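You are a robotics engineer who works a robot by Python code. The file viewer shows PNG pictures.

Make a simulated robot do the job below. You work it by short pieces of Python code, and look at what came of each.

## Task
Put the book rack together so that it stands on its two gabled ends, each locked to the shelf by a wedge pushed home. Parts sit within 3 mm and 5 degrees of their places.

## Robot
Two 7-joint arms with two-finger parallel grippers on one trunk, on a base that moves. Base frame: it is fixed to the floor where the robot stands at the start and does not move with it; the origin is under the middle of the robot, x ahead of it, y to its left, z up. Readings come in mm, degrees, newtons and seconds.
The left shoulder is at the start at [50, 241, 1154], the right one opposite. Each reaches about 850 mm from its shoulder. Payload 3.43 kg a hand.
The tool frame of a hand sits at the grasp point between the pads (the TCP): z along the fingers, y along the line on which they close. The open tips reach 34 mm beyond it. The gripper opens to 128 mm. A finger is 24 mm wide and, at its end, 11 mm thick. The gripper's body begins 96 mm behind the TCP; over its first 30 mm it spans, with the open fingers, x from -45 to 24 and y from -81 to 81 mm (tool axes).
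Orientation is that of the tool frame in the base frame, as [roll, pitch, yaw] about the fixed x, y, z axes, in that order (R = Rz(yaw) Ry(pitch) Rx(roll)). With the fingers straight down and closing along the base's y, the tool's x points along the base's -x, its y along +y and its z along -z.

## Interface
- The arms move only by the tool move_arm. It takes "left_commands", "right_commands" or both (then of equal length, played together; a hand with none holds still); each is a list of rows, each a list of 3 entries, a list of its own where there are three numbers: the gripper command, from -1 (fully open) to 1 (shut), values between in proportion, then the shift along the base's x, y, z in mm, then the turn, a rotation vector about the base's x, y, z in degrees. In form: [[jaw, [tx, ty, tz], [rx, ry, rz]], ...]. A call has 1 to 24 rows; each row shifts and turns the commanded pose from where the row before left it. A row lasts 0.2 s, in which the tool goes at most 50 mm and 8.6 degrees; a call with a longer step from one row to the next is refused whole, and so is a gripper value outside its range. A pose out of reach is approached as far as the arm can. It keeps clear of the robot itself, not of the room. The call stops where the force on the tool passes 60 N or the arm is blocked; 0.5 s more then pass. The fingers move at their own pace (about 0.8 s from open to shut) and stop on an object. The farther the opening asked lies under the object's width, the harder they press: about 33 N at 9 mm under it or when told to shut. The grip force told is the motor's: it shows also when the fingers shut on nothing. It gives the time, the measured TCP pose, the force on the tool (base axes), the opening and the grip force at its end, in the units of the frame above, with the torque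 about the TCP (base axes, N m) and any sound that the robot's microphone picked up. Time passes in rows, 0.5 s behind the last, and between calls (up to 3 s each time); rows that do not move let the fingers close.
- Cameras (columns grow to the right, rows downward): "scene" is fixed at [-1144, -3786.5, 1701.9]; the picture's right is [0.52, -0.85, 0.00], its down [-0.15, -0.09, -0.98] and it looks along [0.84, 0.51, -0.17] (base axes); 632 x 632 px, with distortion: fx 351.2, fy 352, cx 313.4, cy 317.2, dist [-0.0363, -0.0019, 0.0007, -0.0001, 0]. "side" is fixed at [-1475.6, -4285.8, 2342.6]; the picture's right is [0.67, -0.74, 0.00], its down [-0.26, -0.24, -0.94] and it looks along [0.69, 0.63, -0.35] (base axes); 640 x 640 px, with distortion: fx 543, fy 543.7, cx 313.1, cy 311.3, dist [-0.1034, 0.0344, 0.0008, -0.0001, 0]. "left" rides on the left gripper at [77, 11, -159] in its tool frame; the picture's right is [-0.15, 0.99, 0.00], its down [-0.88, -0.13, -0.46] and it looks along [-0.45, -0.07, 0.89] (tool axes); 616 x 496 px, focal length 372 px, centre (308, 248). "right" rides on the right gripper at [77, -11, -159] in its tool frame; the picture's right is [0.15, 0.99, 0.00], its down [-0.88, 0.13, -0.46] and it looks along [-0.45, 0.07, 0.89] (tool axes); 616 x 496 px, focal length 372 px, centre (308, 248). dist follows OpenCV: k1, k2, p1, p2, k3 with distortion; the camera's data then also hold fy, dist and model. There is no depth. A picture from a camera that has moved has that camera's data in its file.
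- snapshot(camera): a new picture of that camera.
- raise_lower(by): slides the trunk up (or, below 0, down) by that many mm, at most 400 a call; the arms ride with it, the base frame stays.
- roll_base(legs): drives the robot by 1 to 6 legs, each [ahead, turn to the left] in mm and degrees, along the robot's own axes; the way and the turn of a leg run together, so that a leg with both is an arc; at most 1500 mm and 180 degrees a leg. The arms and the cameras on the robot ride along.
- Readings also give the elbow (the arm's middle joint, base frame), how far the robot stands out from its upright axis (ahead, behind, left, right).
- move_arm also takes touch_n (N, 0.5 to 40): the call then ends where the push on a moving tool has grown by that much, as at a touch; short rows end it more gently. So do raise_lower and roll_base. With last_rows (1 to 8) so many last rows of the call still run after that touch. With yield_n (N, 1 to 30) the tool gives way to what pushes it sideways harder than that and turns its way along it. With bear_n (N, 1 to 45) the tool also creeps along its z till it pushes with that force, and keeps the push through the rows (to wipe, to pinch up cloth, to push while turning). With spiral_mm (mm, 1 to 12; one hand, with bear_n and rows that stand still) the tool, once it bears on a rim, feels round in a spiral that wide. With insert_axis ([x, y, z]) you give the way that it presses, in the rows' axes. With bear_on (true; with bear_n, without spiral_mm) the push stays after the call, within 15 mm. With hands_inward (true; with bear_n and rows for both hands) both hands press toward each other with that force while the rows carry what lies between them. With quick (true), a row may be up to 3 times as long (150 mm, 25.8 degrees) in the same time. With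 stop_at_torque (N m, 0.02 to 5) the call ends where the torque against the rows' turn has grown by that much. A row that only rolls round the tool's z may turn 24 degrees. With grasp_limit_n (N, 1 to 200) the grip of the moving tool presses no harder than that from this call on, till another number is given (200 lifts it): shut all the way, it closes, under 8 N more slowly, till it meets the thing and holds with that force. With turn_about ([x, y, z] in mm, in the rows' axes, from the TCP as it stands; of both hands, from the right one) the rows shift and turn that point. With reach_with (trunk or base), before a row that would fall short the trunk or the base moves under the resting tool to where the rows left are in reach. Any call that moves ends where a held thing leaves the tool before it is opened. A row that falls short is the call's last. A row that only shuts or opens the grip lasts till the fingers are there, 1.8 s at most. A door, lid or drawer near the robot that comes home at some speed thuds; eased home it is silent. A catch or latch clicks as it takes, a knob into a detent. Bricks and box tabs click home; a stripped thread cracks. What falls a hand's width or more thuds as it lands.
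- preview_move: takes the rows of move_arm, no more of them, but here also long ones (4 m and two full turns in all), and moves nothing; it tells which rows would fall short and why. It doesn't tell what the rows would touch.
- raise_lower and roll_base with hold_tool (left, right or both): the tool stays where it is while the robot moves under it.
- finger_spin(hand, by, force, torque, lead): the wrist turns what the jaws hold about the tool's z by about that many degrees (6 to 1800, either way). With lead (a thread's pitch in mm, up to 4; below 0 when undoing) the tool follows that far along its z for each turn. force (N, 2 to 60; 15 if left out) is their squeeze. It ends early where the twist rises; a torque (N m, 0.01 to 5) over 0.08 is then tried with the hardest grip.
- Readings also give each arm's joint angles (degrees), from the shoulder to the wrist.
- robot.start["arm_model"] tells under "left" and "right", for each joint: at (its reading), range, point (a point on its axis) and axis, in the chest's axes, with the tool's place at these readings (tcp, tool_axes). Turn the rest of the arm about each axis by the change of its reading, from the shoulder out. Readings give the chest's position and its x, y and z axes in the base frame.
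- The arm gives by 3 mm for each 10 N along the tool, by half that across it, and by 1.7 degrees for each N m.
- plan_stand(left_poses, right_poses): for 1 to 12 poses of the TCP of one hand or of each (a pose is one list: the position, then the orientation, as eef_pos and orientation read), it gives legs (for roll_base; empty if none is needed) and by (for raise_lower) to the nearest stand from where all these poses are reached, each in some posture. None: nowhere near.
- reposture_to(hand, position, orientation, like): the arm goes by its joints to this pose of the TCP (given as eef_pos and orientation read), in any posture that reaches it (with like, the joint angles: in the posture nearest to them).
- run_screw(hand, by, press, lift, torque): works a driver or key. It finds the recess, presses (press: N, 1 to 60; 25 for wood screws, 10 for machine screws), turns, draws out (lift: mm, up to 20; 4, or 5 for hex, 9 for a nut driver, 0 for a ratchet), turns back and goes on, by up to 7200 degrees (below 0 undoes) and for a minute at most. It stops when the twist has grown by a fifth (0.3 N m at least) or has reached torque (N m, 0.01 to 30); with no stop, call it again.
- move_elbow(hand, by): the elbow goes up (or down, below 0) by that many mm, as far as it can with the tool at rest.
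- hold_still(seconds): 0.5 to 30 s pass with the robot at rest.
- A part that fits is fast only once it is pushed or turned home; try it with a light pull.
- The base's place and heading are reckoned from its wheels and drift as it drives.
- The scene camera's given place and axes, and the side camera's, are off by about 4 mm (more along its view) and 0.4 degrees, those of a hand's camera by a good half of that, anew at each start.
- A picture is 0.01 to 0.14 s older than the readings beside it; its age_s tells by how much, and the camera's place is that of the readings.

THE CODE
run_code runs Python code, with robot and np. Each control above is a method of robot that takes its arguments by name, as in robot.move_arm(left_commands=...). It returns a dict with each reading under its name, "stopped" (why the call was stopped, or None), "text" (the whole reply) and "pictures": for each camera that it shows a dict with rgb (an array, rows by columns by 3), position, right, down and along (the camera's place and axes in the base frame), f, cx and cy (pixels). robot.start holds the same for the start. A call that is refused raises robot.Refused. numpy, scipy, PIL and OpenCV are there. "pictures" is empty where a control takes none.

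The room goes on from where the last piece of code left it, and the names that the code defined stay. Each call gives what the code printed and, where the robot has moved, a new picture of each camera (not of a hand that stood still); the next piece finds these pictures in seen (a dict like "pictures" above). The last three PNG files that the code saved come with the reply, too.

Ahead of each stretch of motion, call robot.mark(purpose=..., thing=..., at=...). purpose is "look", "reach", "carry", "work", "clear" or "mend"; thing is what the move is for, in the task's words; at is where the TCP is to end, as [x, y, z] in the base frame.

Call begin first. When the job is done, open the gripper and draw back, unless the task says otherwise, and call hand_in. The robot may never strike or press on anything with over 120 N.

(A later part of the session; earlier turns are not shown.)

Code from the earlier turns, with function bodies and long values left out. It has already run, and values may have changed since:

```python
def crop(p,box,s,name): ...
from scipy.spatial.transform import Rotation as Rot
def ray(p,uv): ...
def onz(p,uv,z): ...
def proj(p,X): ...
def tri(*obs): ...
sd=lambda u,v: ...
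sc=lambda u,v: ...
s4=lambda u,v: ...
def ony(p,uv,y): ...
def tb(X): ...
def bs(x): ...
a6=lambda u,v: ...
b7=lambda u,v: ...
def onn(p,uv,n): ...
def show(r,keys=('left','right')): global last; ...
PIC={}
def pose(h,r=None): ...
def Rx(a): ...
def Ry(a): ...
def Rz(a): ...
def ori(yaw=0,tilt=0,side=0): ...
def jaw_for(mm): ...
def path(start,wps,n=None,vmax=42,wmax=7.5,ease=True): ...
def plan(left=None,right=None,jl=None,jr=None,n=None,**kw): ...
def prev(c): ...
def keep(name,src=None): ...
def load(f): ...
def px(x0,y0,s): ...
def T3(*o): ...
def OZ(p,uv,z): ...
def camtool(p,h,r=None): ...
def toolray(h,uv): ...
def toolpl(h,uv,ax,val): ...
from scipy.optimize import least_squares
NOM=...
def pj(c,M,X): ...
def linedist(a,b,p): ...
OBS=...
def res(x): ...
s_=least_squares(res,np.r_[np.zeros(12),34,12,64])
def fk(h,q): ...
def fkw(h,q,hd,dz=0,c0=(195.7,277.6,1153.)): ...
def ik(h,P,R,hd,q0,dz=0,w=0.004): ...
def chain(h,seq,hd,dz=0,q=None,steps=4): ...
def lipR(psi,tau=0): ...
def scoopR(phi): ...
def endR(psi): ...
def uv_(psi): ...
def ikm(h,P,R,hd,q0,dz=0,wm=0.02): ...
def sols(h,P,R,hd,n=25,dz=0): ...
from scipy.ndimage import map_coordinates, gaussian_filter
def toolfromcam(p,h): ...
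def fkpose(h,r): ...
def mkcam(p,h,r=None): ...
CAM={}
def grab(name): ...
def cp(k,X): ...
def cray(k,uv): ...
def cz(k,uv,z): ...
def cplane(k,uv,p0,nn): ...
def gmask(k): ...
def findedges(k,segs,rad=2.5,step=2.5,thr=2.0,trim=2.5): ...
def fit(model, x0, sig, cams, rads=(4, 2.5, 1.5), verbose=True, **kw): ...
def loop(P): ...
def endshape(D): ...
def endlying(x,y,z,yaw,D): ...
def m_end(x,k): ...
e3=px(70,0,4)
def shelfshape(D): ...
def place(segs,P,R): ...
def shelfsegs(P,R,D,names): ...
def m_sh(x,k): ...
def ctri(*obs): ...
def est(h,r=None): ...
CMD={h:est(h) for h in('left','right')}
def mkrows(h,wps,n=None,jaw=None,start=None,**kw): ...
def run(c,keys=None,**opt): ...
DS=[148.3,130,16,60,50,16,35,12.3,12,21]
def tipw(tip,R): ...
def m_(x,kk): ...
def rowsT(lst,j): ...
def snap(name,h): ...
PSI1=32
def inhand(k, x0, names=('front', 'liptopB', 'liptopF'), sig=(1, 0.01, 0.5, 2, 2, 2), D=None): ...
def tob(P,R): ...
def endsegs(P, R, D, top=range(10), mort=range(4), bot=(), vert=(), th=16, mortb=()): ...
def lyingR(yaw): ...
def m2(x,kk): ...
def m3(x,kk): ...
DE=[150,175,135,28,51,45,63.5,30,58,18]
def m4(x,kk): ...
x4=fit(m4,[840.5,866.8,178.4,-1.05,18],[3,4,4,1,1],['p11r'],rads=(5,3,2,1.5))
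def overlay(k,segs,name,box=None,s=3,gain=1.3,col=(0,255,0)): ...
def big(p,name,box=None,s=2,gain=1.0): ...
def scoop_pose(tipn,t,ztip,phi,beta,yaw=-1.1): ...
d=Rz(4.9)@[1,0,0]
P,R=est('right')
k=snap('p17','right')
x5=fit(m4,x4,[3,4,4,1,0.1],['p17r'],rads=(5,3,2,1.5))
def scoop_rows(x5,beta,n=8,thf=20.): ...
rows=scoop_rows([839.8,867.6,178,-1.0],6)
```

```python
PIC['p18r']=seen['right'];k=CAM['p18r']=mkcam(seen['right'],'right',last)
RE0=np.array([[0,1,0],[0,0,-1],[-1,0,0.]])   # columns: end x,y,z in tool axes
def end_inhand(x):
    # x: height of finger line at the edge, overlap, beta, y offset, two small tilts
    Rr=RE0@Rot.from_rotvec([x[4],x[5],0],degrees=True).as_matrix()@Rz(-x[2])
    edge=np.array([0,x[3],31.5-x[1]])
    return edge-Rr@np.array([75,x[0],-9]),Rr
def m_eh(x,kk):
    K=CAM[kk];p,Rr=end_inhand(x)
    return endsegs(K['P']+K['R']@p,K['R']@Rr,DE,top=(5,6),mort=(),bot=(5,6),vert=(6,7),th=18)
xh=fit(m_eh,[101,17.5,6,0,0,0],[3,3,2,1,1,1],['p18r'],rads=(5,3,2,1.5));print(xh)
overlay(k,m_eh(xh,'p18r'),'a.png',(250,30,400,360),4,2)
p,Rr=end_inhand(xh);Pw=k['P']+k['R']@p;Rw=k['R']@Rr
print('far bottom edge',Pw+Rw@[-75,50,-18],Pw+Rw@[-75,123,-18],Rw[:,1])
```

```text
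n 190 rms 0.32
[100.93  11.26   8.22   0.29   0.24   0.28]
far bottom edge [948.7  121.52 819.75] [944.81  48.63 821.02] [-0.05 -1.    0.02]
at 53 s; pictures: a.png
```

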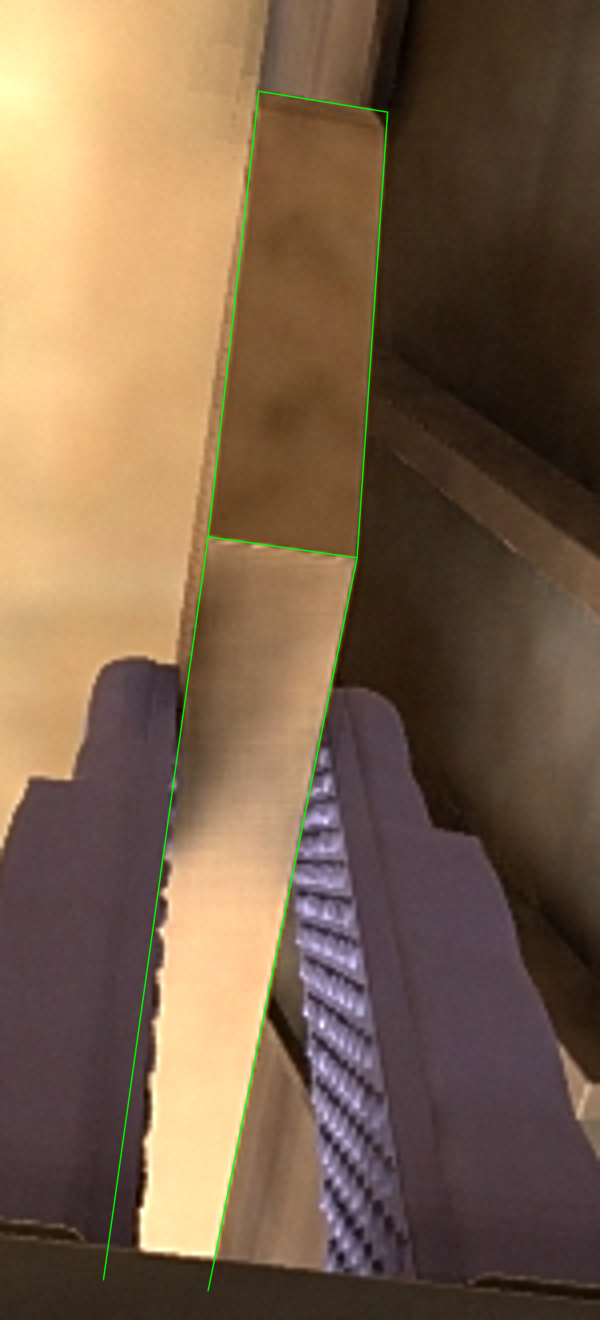

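```python
def m_eh(x,kk):
    K=CAM[kk];p,Rr=end_inhand(x);P_,R_=K['P']+K['R']@p,K['R']@Rr
    f=lambda a,h,d:P_+R_@np.array([a,h,d])
    return endsegs(P_,R_,DE,top=(6,),mort=(),bot=(5,6),vert=(6,7),th=18)+[(f(75,135,0),f(75,118,0))]
for ov in(12,15,17.5,20): print(fit(m_eh,[101,ov,6,0,0,0],[3,0.01,3,1,1,1],['p18r'],rads=(5,3,2,1.5)))
XH=np.array([102,16,6.5,0,0,0.])
_,(SP,SR),_=inhand('p9l',[0,0,0,0,0,0],names=('front','liptopB'),sig=(1,0.01,0.3,2,2,2));print(SP,Rot.from_matrix(SR).as_euler('xyz',degrees=True))
ZT=805.2
def upR(psi): return Rz(psi)@np.array([[-1,0,0],[0,0,1],[0,1,0.]])  # end axes: x=-v, y=up, z=+u
def tool_for_end(Pm,Re,xh,local=(0,54.25,0)):
    p,Rr=end_inhand(xh);R=Re@Rr.T;Pe=np.array(Pm)-Re@np.array(local);return Pe-R@p,R
def end_world(P,R,xh):
    p,Rr=end_inhand(xh);return P+R@p,R@Rr
def endpts(P,R):
    o,_=endshape(DE);return np.array([P+R@[a,h,d] for a,h in o for d in(0,-18)])
u,v=uv_(PSI1);tipc=SP+SR@[0,-208.3,-8];print('tenon tip',tipc)
wend=tool_for_end(tipc-30*u-4*v+[0,0,12],upR(PSI1+9),XH)
P,R=CMD['right']
wp1=(P+[-12,-4,45],Rx(-8)@Ry(-8)@R)
wp2=(np.array([755,105,955.]),Rot.from_rotvec(0.72*Rot.from_matrix(wend[1]@wp1[1].T).as_rotvec()).as_matrix()@wp1[1])
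wp3=(wend[0]-35*u+[0,0,14],wend[1])
Ps,Rs,_,_=path(CMD['right'],[wp1,wp2,wp3,wend],vmax=30,wmax=7)
for p,Rr in zip(Ps,Rs):
    E_=endpts(*end_world(p,Rr,XH));L_=(E_-SP)@SR;print(p.round(),'low',E_[:,2].min().round(),'max l',L_[:,1].max().round(),'min t',E_[:,1].min().round(),'max n',E_[:,0].max().round())
c=plan(right=[wp1,wp2,wp3,wend],jr=1,vmax=30,wmax=7);prev(c)
```

```text
n 174 rms 0.27
[100.79  12.     8.04   0.2    0.19   0.32]
n 176 rms 0.34
[100.18  15.     7.28  -0.11   0.02   0.49]
n 164 rms 0.41
[99.67 17.5   6.68 -0.44 -0.06  0.37]
n 147 rms 0.35
[99.16 20.    6.13 -0.86 -0.05  0.02]
n 241 rms 0.08
[686.67 466.08 871.44] [ 0.24 -0.28 32.17]
tenon tip [797.58 289.8  862.56]
[790.  76. 886.] low 821.0 max l -305.0 min t 2.0 max n 951.0
[787.  75. 898.] low 835.0 max l -305.0 min t -0.0 max n 950.0
[781.  73. 920.] low 861.0 max l -305.0 min t -4.0 max n 946.0
[777.  74. 932.] low 875.0 max l -302.0 min t -1.0 max n 941.0
[775.  77. 935.] low 875.0 max l -296.0 min t 7.0 max n 941.0
[773.  80. 937.] low 875.0 max l -292.0 min t 15.0 max n 940.0
[770.  83. 939.] low 875.0 max l -288.0 min t 24.0 max n 938.0
[768.  86. 942.] low 875.0 max l -286.0 min t 34.0 max n 936.0
[766.  90. 944.] low 872.0 max l -285.0 min t 44.0 max n 934.0
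[764.  93. 946.] low 868.0 max l -285.0 min t 56.0 max n 930.0
[761.  96. 948.] low 864.0 max l -286.0 min t 68.0 max n 926.0
[759.  99. 951.] low 861.0 max l -288.0 min t 81.0 max n 921.0
[757. 102. 953.] low 859.0 max l -291.0 min t 87.0 max n 915.0
[755. 107. 955.] low 857.0 max l -294.0 min t 95.0 max n 909.0
[758. 122. 950.] low 850.0 max l -291.0 min t 114.0 max n 907.0
[761. 137. 946.] low 843.0 max l -282.0 min t 133.0 max n 904.0
[764. 152. 942.] low 838.0 max l -271.0 min t 152.0 max n 901.0
[766. 167. 938.] low 834.0 max l -260.0 min t 171.0 max n 897.0
[754. 186. 929.] low 825.0 max l -238.0 min t 189.0 max n 885.0
[748. 196. 924.] low 820.0 max l -226.0 min t 199.0 max n 878.0
every row is in reach
at 53 s; pictures: scene, side
```

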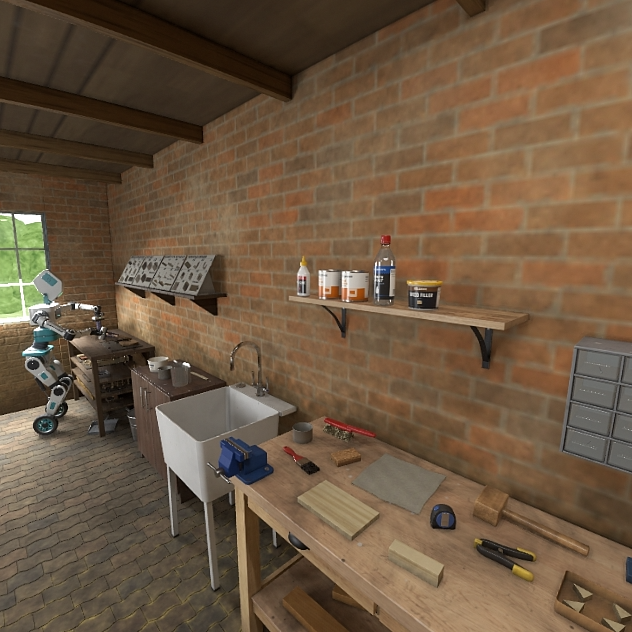

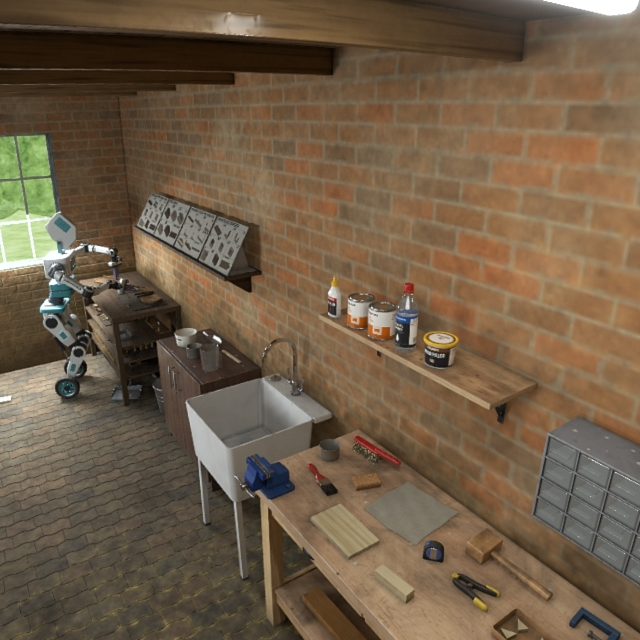

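```python
print('rim',cz(CAM['p3l'],e3(1305,228),811),cz(CAM['p3l'],e3(1178,2),811))
XH=np.array([100.8,12.5,7.9,0,0,0.])
sh=np.array([-4,30,0.]);tipc=tipc+sh
wend=tool_for_end(tipc-22*u-4*v+[0,0,6],upR(PSI1+9),XH)
wp3=(wend[0]-40*u+[0,0,20],wend[1])
P,R=CMD['right']
wp2=(np.array([755,115,955.]),Rot.from_rotvec(0.72*Rot.from_matrix(wend[1]@wp1[1].T).as_rotvec()).as_matrix()@wp1[1])
robot.mark(purpose='carry',thing='gabled end',at=bs(wend[0]+80*u).round().tolist())
c=plan(right=[wp1,wp2,wp3,wend],jr=1,vmax=30,wmax=7)
n=len(c['right_commands'])
c['left_commands']=mkrows('left',[(CMD['left'][0]+sh,CMD['left'][1])],8,1)+[[1.,[0,0,0],[0,0,0]]]*(n-8)
r=run(c)
```

```text
rim [958.45 213.91 811.  ] [904.64 216.03 811.  ]
stopped: None t 58.3
right tb [736.1 233.4 917. ] x [0.11 0.09 0.99] y [ 0.66 -0.76  0.  ] z [ 0.75  0.65 -0.14] F [-0.   0.1 -2.8] Tq [-0.13  0.16  0.  ] open 17.6 ff 33.2 J [72.7, 17.4, -105.9, 90.4, -55.2, -19.2, -48.8]
left tb [741.1 521.2 901.6] x [ 0.53 -0.85 -0.  ] y [-0.85 -0.53  0.01] z [-0.01 -0.   -1.  ] F [-0.7  0.  -6.4] Tq [ 0.1  -0.35 -0.04] open 11.8 ff 32.2 J [94.2, 78.2, -97.6, 102.9, -89.4, 86.7, -11.1]
  est [735.69 232.59 917.51] cmd-est [ 1.26 -1.91  0.21] [ 0.09 -0.12  0.1 ]
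  est [741.05 520.8  902.47] cmd-est [ 0.81 -3.86  2.03] [-0.04 -0.22  0.09]
at 58 s; pictures: scene, right, left, side
```

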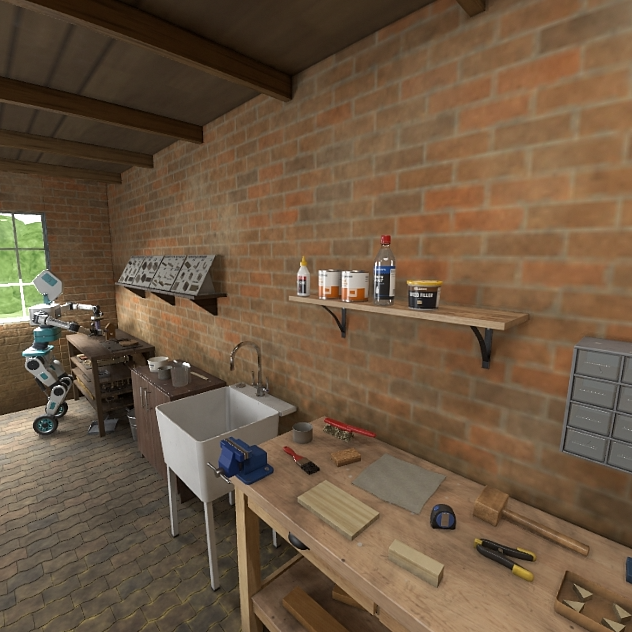

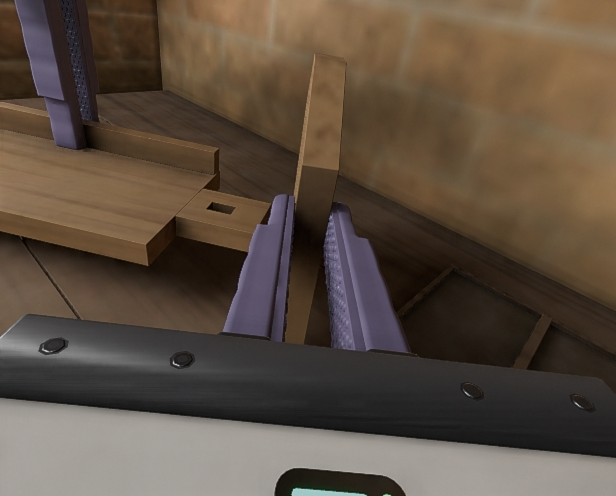

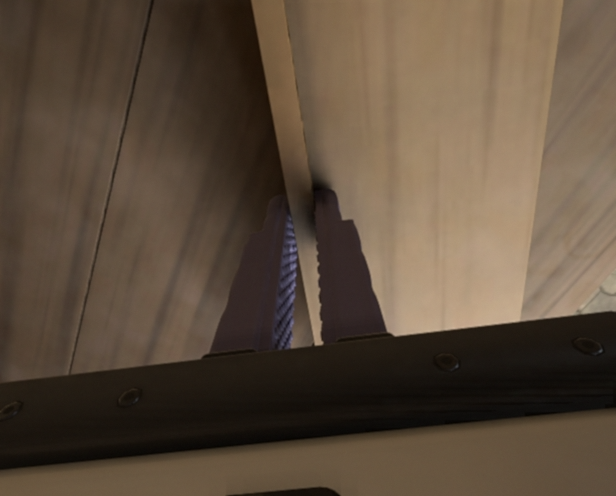

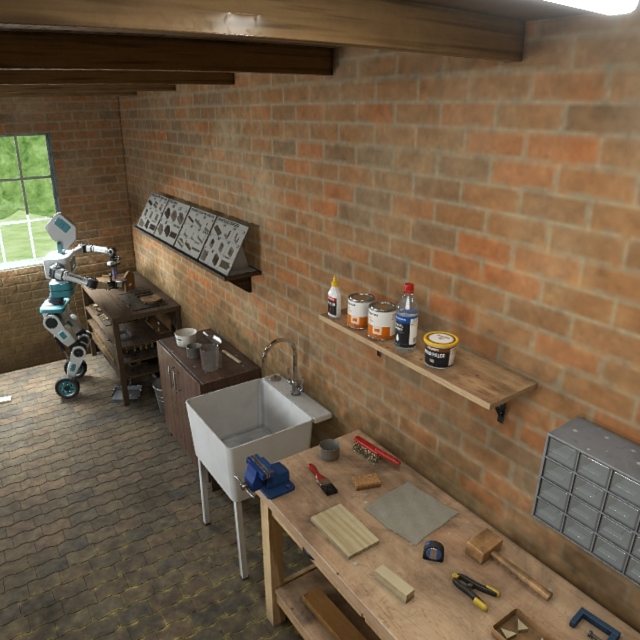

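```python
grab('p19')
_,(SP,SR),_=inhand('p19l',[0,0,0,0,0,0],names=('front','liptopB'),sig=(1,0.01,0.3,2,2,2));print('left says',SP,Rot.from_matrix(SR).as_euler('xyz',degrees=True),'tip',SP+SR@[0,-208.3,-8])
def shelf_near(D,s=-1,lipfar=True):
    Lh,W,th,tl,tw,h0,h1,hw,lw,lh=D;a=-1 if lipfar else 1   # a: side toward the camera
    g=[((a*W/2,s*20,-th),(a*W/2,s*Lh,-th)),((a*W/2,s*Lh,-th),(a*W/2,s*Lh,0)),((a*W/2,s*Lh,-th),(a*tw/2,s*Lh,-th)),
       ((a*tw/2,s*Lh,-th),(a*tw/2,s*(Lh+tl),-th)),((a*tw/2,s*Lh,0),(a*tw/2,s*(Lh+tl),0)),((-a*tw/2,s*Lh,0),(-a*tw/2,s*(Lh+tl),0)),((-tw/2,s*(Lh+tl),0),(tw/2,s*(Lh+tl),0))]
    g+=loop([(-hw/2,s*(Lh+h0),0),(hw/2,s*(Lh+h0),0),(hw/2,s*(Lh+h1),0),(-hw/2,s*(Lh+h1),0)])
    if lipfar: g+=[((-W/2,s*20,0),(-W/2,s*Lh,0)),((-W/2,s*Lh,0),(-tw/2,s*Lh,0)),((W/2,s*20,lh),(W/2,s*Lh,lh)),((W/2,s*Lh,lh),(W/2,s*Lh,-th)),((W/2-lw,s*20,0),(W/2-lw,s*Lh,0))]
    else: g+=[((-W/2,s*20,0),(-W/2,s*Lh,0)),((-W/2,s*Lh,0),(-tw/2,s*Lh,0)),((W/2,s*Lh,0),(W/2,s*Lh,lh)),((W/2,s*40,lh),(W/2,s*Lh,lh)),((W/2,s*Lh,lh),(W/2-lw,s*Lh,lh))]
    return g
def shpose(x,SP,SR,s=-1):
    R=SR@Rot.from_rotvec(x[3:6],degrees=True).as_matrix();o=np.array([0,s*180,-8.]);return SP+SR@o+SR@x[:3]-R@o,R
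def m_sr(x,kk): return place(shelf_near(DS),*shpose(x,SP,SR))
overlay('p19r',m_sr(np.zeros(6),0),'a.png',(0,90,300,290),5,1.6)
xr=fit(m_sr,np.zeros(6),[3,4,2,0.3,0.3,0.4],['p19r'],rads=(5,3,2,1.5));print(xr)
overlay('p19r',m_sr(xr,0),'b.png',(0,90,300,290),5,1.6)
for ov in(10,12,14): print(fit(m_eh,[101,ov,8,0,0,0],[3,0.01,3,1,1,1],['p19r'],rads=(3,2,1.5)))
```

```text
n 241 rms 0.08
left says [684.62 498.87 870.96] [ 0.18 -0.3  32.12] tip [795.38 322.49 862.32]
n 386 rms 0.38
[-7.41 -0.65  0.44  0.63  1.38  0.52]
n 157 rms 0.38
[101.58  10.     9.08   0.31   0.42   0.62]
n 156 rms 0.41
[101.17  12.     8.59   0.01   0.37   0.46]
n 154 rms 0.42
[100.76  14.     8.1   -0.29   0.34   0.23]
at 58 s; pictures: a.png, b.png
```

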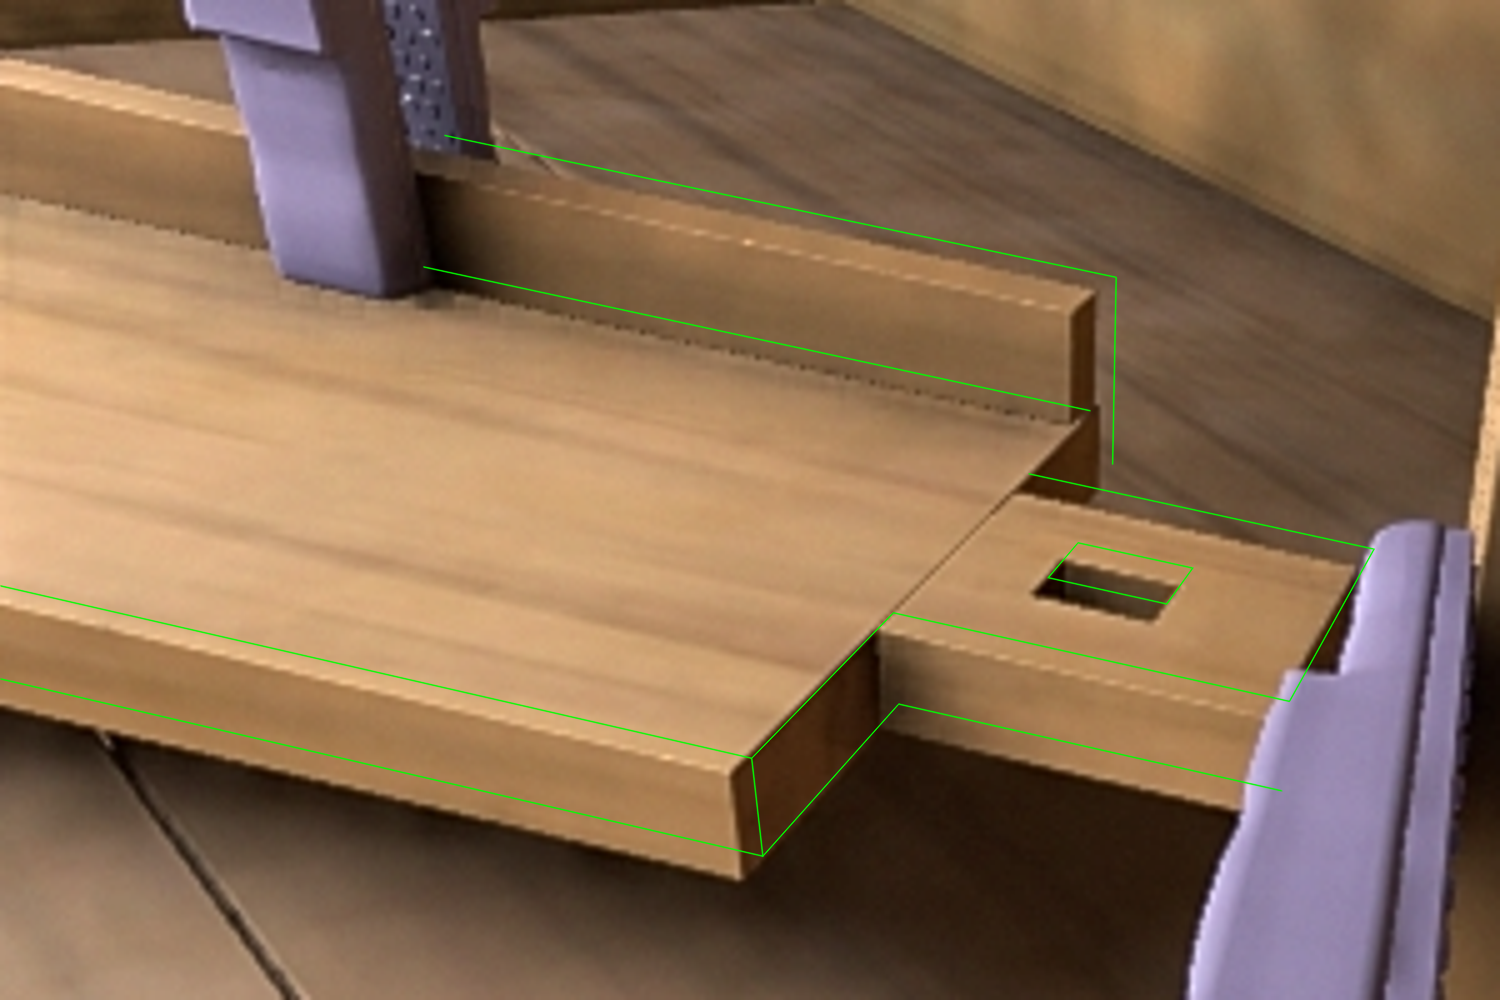

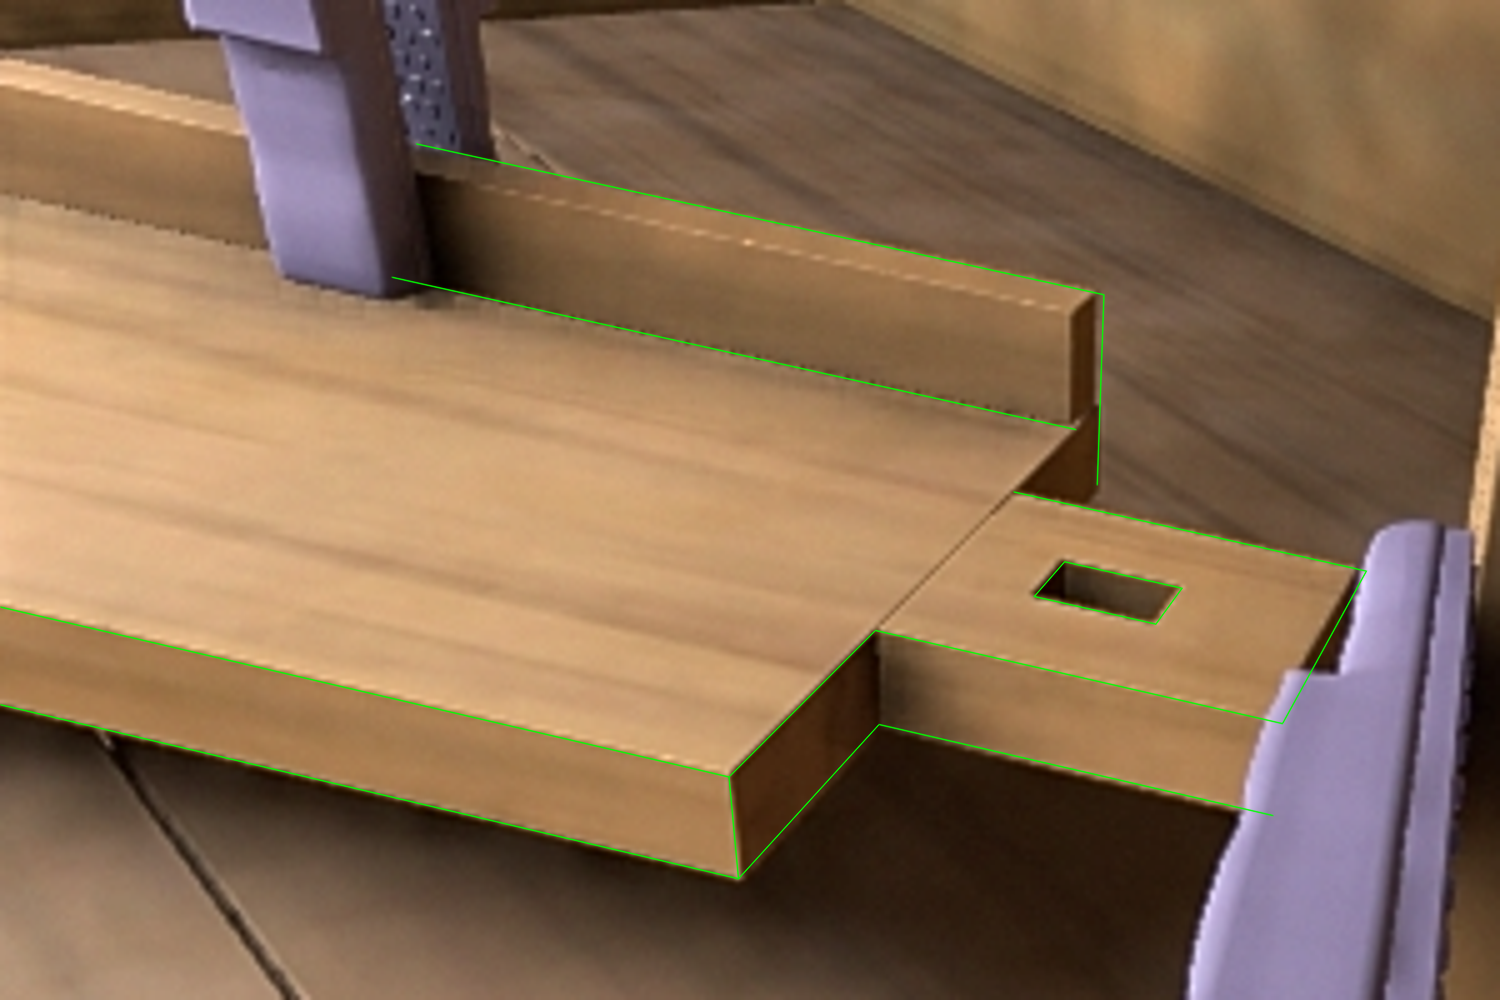

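```python
import time
PAR={}
def par(n,v,s): PAR[n]=(np.atleast_1d(np.array(v,float)),np.ones(np.size(v))*np.array(s,float))
par('cl',np.zeros(6),[2.2]*3+[0.22]*3);par('cr',np.zeros(6),[2.2]*3+[0.22]*3)
par('DS',[148.3,130,16.5,60,50,16,35,12.3,12,21],[2,2,1,2,1,1,1,1,0.15,1.5])
par('DE',DE,[2,2,2,2,1,1,1,2,2,1]);par('eth',18,0.15);par('zt',805.2,3);par('ze',840,3)
par('drift',[0,0,-0.6],[3,3,0.6]);par('fing',[32,12,0],[2,0.3,0.4])
par('e1',[867.6,178,-1.05],[4,4,1]);par('e2',[863,-45.6,-1.1],[4,4,1]);par('s0',[928.2,583.8,-3.7],[4,4,1]);par('s6',[843.9,586.8,-4.6],[4,0.1,1])
par('s19',[0.3,-11,0,0,0,0],[0.3,3,0.3,0.3,0.6,0.3])
OPEN={'p1l':127.8,'p2l':127.8,'p3l':127.8,'p4l':34.1,'p6l':17.1,'p19l':11.8,'p2r':128,'p3r':128,'p10r':128,'p11r':127.8,'p15r':127.8,'p19r':17.6,'p1r':128}
USE=['p1l','p2l','p2r','p3l','p3r','p4l','p6l','p10r','p11r','p15r','p19l','p19r']
for kk in USE: par('n'+kk,np.zeros(6),[0.55]*3+[0.06]*3)
def unpack(x):
    d={};i=0
    for n,(v_,s) in PAR.items(): d[n]=x[i:i+len(v_)];i+=len(v_)
    return d
def rv(w): return Rot.from_rotvec(w,degrees=True).as_matrix()
def gtool(d,kk): K=CAM[kk];e=d['n'+kk];return K['P']+e[:3],rv(e[3:])@K['R']
def gcam(d,kk):
    h=CAM[kk]['h'];m=d['c'+h[0]];P,R=gtool(d,kk);return P+R@(NOM[h][0]+m[:3]),R@rv(m[3:])@NOM[h][1]
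def gshelf19(d):
    P,R=gtool(d,'p19l');x=d['s19'];R0=lipR(0).T;Rr=R0@rv(x[3:]);D=d['DS']
    return P+R@(np.array([0,0,d['tipz'][0]])+R0@[x[0],0,x[2]]-Rr@np.array([D[1]/2-D[8]/2,x[1],0])),R@Rr
par('tipz',32,2)
def gmodel(d,kk):
    D=d['DS'];E_=d['DE'];th=d['eth'][0];zs=d['zt'][0]+D[2]
    def pre(P,R):
        if kk[:2] in('p1','p2') and len(kk)==3:
            H=Rz(-d['drift'][2]);c0=np.array([195,278,0]);return c0+H@(P-c0)-[d['drift'][0],d['drift'][1],0],H@R
        return P,R
    e1=pre(np.r_[d['e1'][:2],d['ze']],lyingR(d['e1'][2]));e2=pre(np.r_[d['e2'][:2],d['ze']],lyingR(d['e2'][2]));s0=pre(np.r_[d['s0'][:2],zs],Rz(d['s0'][2]))
    if kk=='p1l': return shelfsegs(*s0,D,['frontb','shR','tenR','tenFbR','holeR'])+endsegs(*e1,E_,top=(7,8,9),mort=(),bot=(5,),th=th)
    if kk=='p2l': return shelfsegs(*s0,D,['shR','shL','tenR','tenL','tenFbR','tenFbL','holeR','holeL','liptopB'])
    if kk=='p2r': return endsegs(*e1,E_,top=(0,2,3,4,7,8,9),bot=(5,),th=th)+endsegs(*e2,E_,top=(6,7,8,9),bot=(5,0,1,2,4),th=th)
    if kk=='p3l': return endsegs(*e1,E_,top=(6,7,8,9),bot=(0,1,2),th=th)
    if kk=='p3r': return endsegs(*e2,E_,top=(0,9),bot=(5,),th=th)
    if kk=='p4l': return shelfsegs(*s0,D,['front','liptopB'])
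    if kk=='p6l': return shelfsegs(np.r_[d['s6'][:2],zs],Rz(d['s6'][2]),D,['front','liptopB'])
    if kk=='p10r': return endsegs(*e1,E_,top=(0,1,2,3,4,9,8,7),bot=(5,6),th=th)+endsegs(*e2,E_,top=(0,4,9),mort=(),bot=(5,),th=th)
    if kk in('p11r','p15r'): return endsegs(*e1,E_,top=(3,4,7,6),bot=(5,6),vert=(6,),th=th)
    if kk=='p19l': return shelfsegs(*gshelf19(d),D,['front','liptopB'])
    if kk=='p19r': g=shelf_near(D);return place([q for i,q in enumerate(g) if i not in(6,14)],*gshelf19(d))
def gextra(d):
    out=[];zt,hw,dy=d['fing']
    for h in('left','right'):
        m=d['c'+h[0]];c=NOM[h][0]+m[:3];M=rv(m[3:])@NOM[h][1]
        for sy,sx,tip,ln in OBS[h]:
            q=pj(c,M,[[sx*hw,sy*(64+dy),zt],[sx*hw,sy*(64+dy),-80]]);out+=list((q[0]-tip)/0.6)+[linedist(q[0],q[1],np.array(ln))/0.5]
    out+=[(852.8-d['tipz'][0]-d['zt'][0]-d['DS'][2])/0.6,(d['tipz'][0]-zt)/1.0]
    return np.array(out)
X0=np.concatenate([v_ for v_,s in PAR.values()]);SG=np.concatenate([s for v_,s in PAR.values()])
xg=X0.copy();xg[:12]=s_.x[:12]
def gedges(x,rad):
    d=unpack(x);E_={}
    for kk in USE:
        K=dict(CAM[kk]);K['c'],K['M']=gcam(d,kk);CAM[kk].setdefault('mask',gmask(K));K['mask']=CAM[kk]['mask']
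        sg=gmodel(d,kk)
        if kk=='p19r' and first: sg=place([q for i,q in enumerate(shelf_near(DS)) if i not in(6,14)],*shpose(xr,SP,SR))
        e=findedges(K,sg,rad,step=4);I=np.array([q[0] for q in e]);E_[kk]=(I,np.array([q[1] for q in e]),1/np.sqrt(np.maximum(np.bincount(I)[I]/2.5,1)))
    return E_
def gres(x,E_,only=None):
    d=unpack(x);out=[(x-X0)/SG,gextra(d)]
    for kk in USE:
        I,p,w=E_[kk];c,M=gcam(d,kk);q=pj(c,M,np.array(gmodel(d,kk)).reshape(-1,3)).reshape(-1,2,2);dd=q[I,1]-q[I,0];dd/=np.linalg.norm(dd,axis=1)[:,None];e=p-q[I,0]
        rr=dd[:,0]*e[:,1]-dd[:,1]*e[:,0];out.append(w*np.sign(rr)*np.sqrt(2*0.25*(np.sqrt(1+rr**2/0.25)-1))/0.4)
    return out
t0=time.time()
for it,rad in enumerate((2.5,2,1.5)):
    first=it==0;E_=gedges(xg,rad)
    sol=least_squares(lambda x:np.concatenate(gres(x,E_)),xg,x_scale=SG,max_nfev=8);xg=sol.x;print(it,sol.cost,time.time()-t0)
d=unpack(xg);sd_=unpack(np.sqrt(np.diag(np.linalg.inv(sol.jac.T@sol.jac))))
for n in d: print(n,d[n],'' if n[0]=='n' else sd_[n])
print([ (kk,np.sqrt(np.mean((o/E_[kk][2]*0.4)**2)).round(2)) for kk,o in zip(USE,gres(xg,E_)[2:])]);print(gextra(d))
```

```text
0 69.45094084194048 2.735093355178833
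1 54.72777194271394 4.840822458267212
2 54.00071025977583 6.64537501335144
cl [-2.08  0.84  3.82 -0.21 -0.04  0.14] [0.31 0.23 0.61 0.06 0.07 0.07]
cr [ 1.16 -2.16 -1.56 -0.09  0.51 -0.05] [0.34 0.2  0.57 0.05 0.07 0.06]
DS [149.58 129.95  17.15  60.21  50.46  15.93  35.27  12.16  11.98  21.93] [0.38 0.39 0.18 0.24 0.25 0.18 0.19 0.23 0.15 0.27]
DE [150.06 175.23 135.19  28.11  50.29  44.97  63.44  30.94  56.49  18.02] [0.31 0.31 0.29 0.61 0.19 0.15 0.16 0.38 0.7  0.15]
eth [17.81] [0.1]
zt [802.14] [0.65]
ze [839.88] [0.42]
drift [ 0.62  0.5  -0.74] [0.53 0.98 0.07]
fing [32.96 11.88  0.81] [0.62 0.08 0.22]
e1 [866.89 177.17  -1.06] [0.51 0.41 0.1 ]
e2 [862.96 -47.01  -1.09] [0.57 0.34 0.11]
s0 [928.47 583.22  -4.02] [0.56 0.78 0.1 ]
s6 [843.7  586.8   -4.76] [0.59 0.1  0.14]
s19 [  0.17 -13.6   -0.06   0.07  -0.41   0.02] [0.16 0.98 0.28 0.12 0.16 0.1 ]
np1l [-0.03 -0.21 -0.13 -0.02  0.02 -0.  ] 
np2l [ 0.24  0.12  0.01  0.   -0.    0.01] 
np2r [-0.19  0.1  -0.05  0.02  0.01 -0.  ] 
np3l [ 0.45  0.43 -0.38  0.02 -0.01 -0.01] 
np3r [ 0.01  0.24  0.18  0.02 -0.01  0.02] 
np4l [-0.21  0.02  0.06  0.    0.01 -0.01] 
np6l [ 0.  -0.   0.1 -0.   0.   0. ] 
np10r [-0.34 -0.3   0.16  0.02  0.01 -0.01] 
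np11r [-0.07 -0.1   0.18 -0.01 -0.02  0.02] 
np15r [ 0.15 -0.24  0.03 -0.01  0.   -0.02] 
np19l [-0.33 -0.1  -0.16  0.    0.   -0.01] 
np19r [ 0.33  0.1   0.16  0.01 -0.   -0.01] 
tipz [33.44] [0.62]
[('p1l', np.float64(0.24)), ('p2l', np.float64(0.21)), ('p2r', np.float64(0.15)), ('p3l', np.float64(0.19)), ('p3r', np.float64(0.12)), ('p4l', np.float64(0.21)), ('p6l', np.float64(0.07)), ('p10r', np.float64(0.16)), ('p11r', np.float64(0.16)), ('p15r', np.float64(0.17)), ('p19l', np.float64(0.13)), ('p19r', np.float64(0.17))]
[-0.4   0.2  -0.77  0.97  1.4   0.55 -0.03  0.53  0.29 -0.79 -0.87 -0.15 -0.01  0.53 -0.3  -0.98 -0.83  1.27 -0.67  0.21 -0.77 -0.18 -0.42  0.82  0.11  0.48]
at 58 s; pictures: none, as the robot has not moved
```

```python
CAL={h:(NOM[h][0]+d['c'+h[0]][:3],rv(d['c'+h[0]][3:])@NOM[h][1]) for h in('left','right')}
for kk,K in CAM.items():
    if kk in USE: K['P0'],K['R0']=K['P'],K['R']
NEWP={kk:gtool(d,kk) for kk in USE};S19=gshelf19(d);GD=d
for kk,K in CAM.items():
    if kk in NEWP: K['P'],K['R']=NEWP[kk]
    K['c']=K['P']+K['R']@CAL[K['h']][0];K['M']=K['R']@CAL[K['h']][1]
k=CAM['p19r'];SP,SR=S19
big(k,'a.png',(130,170,290,275),9,1.7)
big(CAM['p2r'],'b.png',(145,55,200,135),12,2)
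def prof(k,a,b,dirv,rng_=3,n=25):
    o=np.arange(-rng_,rng_+.01,0.25);ts=np.linspace(0.15,0.85,n)
    vals=[]
    for e in o:
        q=cp(k,[np.array(a)+(np.array(b)-a)*t+np.array(dirv)*e for t in ts])-0.5
        vals.append(map_coordinates(k['rgb'][...,0].astype(float),[q[:,1],q[:,0]],order=1).mean())
    return np.array(vals).round().astype(int)
W_=lambda *q:SP+SR@np.array(q,float)
print(np.arange(-3,3.01,.25))
for nm,a,b,dv in [('front top',W_(-65,-60,0),W_(-65,-150,0),SR[:,2]),('front bot',W_(-65,-60,-17),W_(-65,-150,-17),SR[:,2]),('ten top',W_(-25,-155,0),W_(-25,-200,0),SR[:,2]),('ten bot',W_(-25,-155,-17),W_(-25,-200,-17),SR[:,2]),('ten far',W_(25,-152,0),W_(25,-208,0),SR[:,2])]:
    print(nm,prof(k,a,b,dv))
k=CAM['p2r'];H_=Rz(-d['drift'][2]);c0=np.array([195,278,0]);EP=c0+H_@(np.r_[d['e2'][:2],d['ze']]-c0)-[d['drift'][0],d['drift'][1],0];ER=H_@lyingR(d['e2'][2]);V_=lambda *q:EP+ER@np.array(q,float)
for nm,a,b,dv in [('m near',V_(25,45,0),V_(25,63,0),ER[:,0]),('m far',V_(-25,45,0),V_(-25,63,0),-ER[:,0]),('m low',V_(-25,45,0),V_(25,45,0),-ER[:,1]),('m up',V_(-25,63,0),V_(25,63,0),ER[:,1])]:
    print(nm,prof(k,a,b,dv))
```

```text
[-3.   -2.75 -2.5  -2.25 -2.   -1.75 -1.5  -1.25 -1.   -0.75 -0.5  -0.25  0.    0.25  0.5   0.75  1.    1.25  1.5   1.75  2.    2.25  2.5   2.75  3.  ]
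front top [106 107 107 107 107 107 106 106 106 106 108 113 121 130 137 141 141 139 138 138 137 137 136 135 135]
front bot [ 27  27  26  26  25  24  24  26  30  37  47  62  77  90  98 103 104 104 104 104 105 105 106 106 106]
ten top [101 101 101 102 102 102 101 101 102 103 106 111 116 120 121 120 118 117 117 117 118 118 118 118 118]
ten bot [ 26  26  26  25  25  26  27  30  35  44  56  69  82  92  98 100 100  99  99  99  99  99  99  99  99]
ten far [108 108 109 110 111 112 113 114 114 114 110 103  92  82  73  67  64  63  62  62  62  62  62  62  62]
m near [16 15 15 15 15 14 14 14 15 17 20 26 36 48 62 75 84 89 90 90 90 90 91 92 93]
m far [57 57 57 58 58 57 57 57 58 59 61 65 71 78 86 92 95 96 95 94 93 93 94 94 94]
m low [ 7  7  7  8  8  7  8  9 11 17 25 36 51 67 81 91 95 96 95 95 94 94 94 93 93]
m up [53 53 54 54 55 55 56 56 57 57 58 59 62 68 75 84 90 93 93 92 91 91 91 91 91]
at 58 s; pictures: a.png, b.png
```

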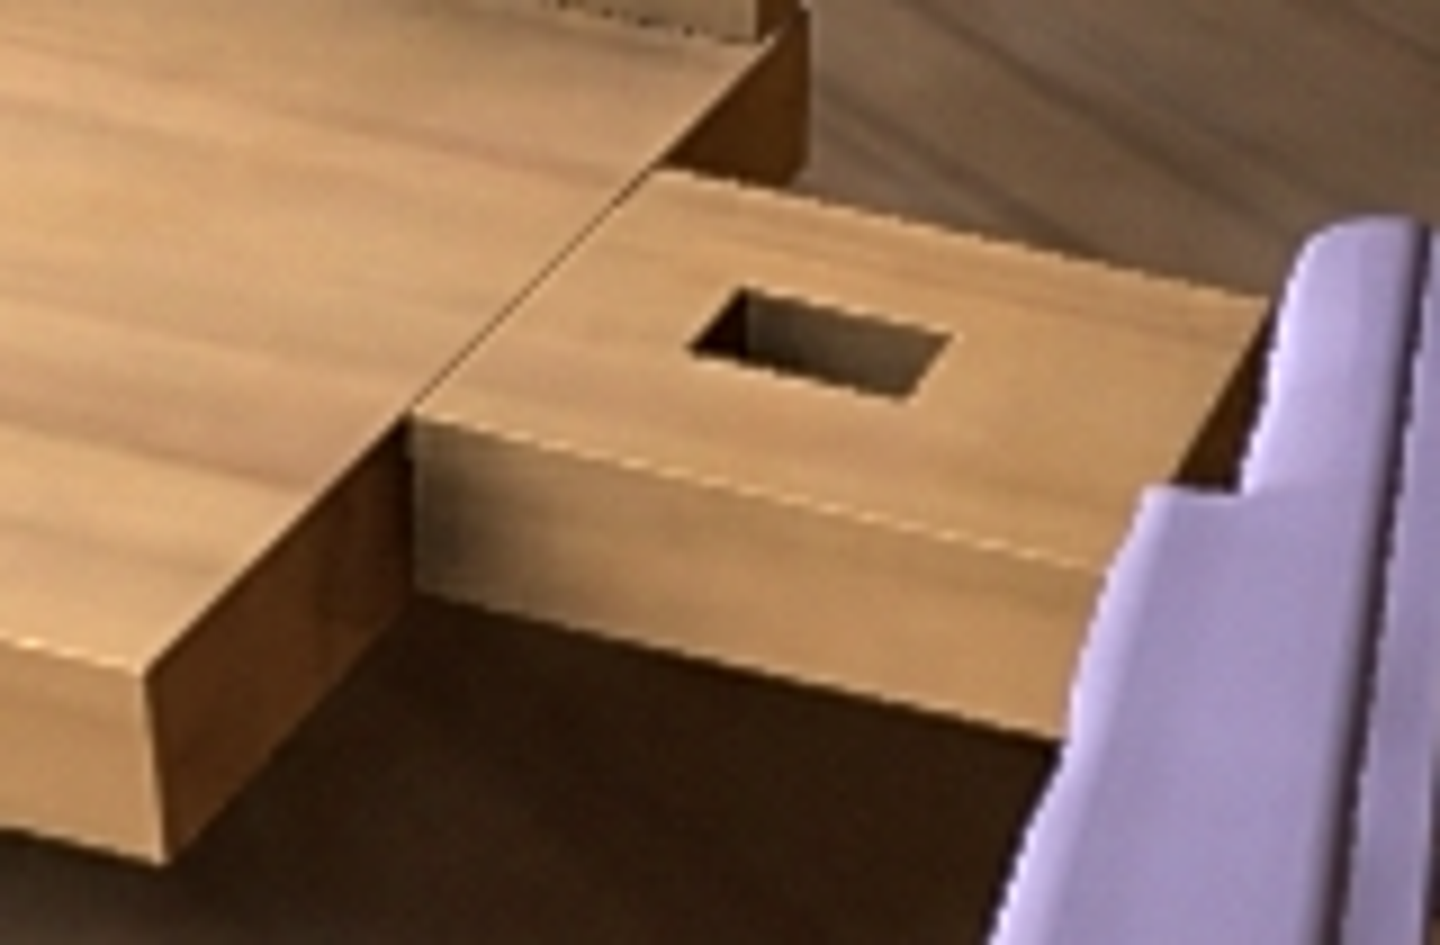

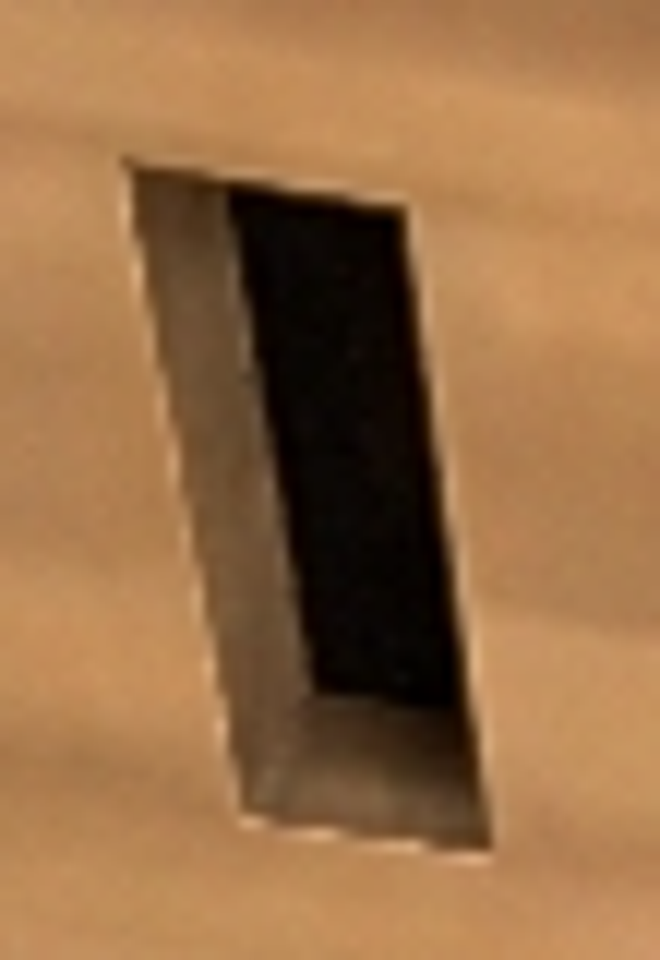

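```python
DS=[149.6,130,17.6,60.2,50,16,35.2,12.3,12,22];DE=[150,175.2,135.2,28,50.5,45,63.5,31,56.5,18];ZT=802.0
def m_eh(x,kk):
    K=CAM[kk];p,Rr=end_inhand(x);P_,R_=K['P']+K['R']@p,K['R']@Rr
    f=lambda a,h,d:P_+R_@np.array([a,h,d])
    return endsegs(P_,R_,DE,top=(6,),mort=(),bot=(5,6),vert=(6,7),th=17.9)+[(f(75,135,0),f(75,118,0))]
for kk in('p18r','p19r'):
    for ov in(10,12,14): print(kk,fit(m_eh,[101,ov,8,0,0,0],[3,0.01,3,1,1,1],[kk],rads=(3,2,1.5)))
    print(kk,fit(m_eh,[101,12,8,0,0,0],[3,5,3,0.2,0.5,0.5],[kk],rads=(3,2,1.5)))
xh=fit(m_eh,[101,12,8,0,0,0],[3,5,3,0.2,0.5,0.5],['p19r'],rads=(3,2,1.5))
overlay('p19r',m_eh(xh,'p19r'),'a.png',(270,40,370,240),7,1.5)
big(CAM['p19r'],'b.png',(270,40,370,240),7,1.5)
```

```text
n 175 rms 0.27
p18r [100.74  10.     8.63   0.44   0.34   0.14]
n 175 rms 0.26
p18r [100.34  12.     8.11   0.23   0.22   0.22]
n 176 rms 0.29
p18r [99.95 14.    7.6   0.02  0.11  0.33]
n 175 rms 0.26
p18r [100.29  12.28   8.03   0.19   0.2    0.2 ]
n 158 rms 0.38
p19r [101.12  10.     9.12   0.36   0.44   0.62]
n 156 rms 0.39
p19r [100.72  12.     8.64   0.1    0.37   0.51]
n 154 rms 0.4
p19r [100.32  14.     8.14  -0.2    0.33   0.32]
n 154 rms 0.38
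p19r [100.91  11.05   8.88   0.14   0.44   0.35]
n 154 rms 0.38
at 58 s; pictures: a.png, b.png
```

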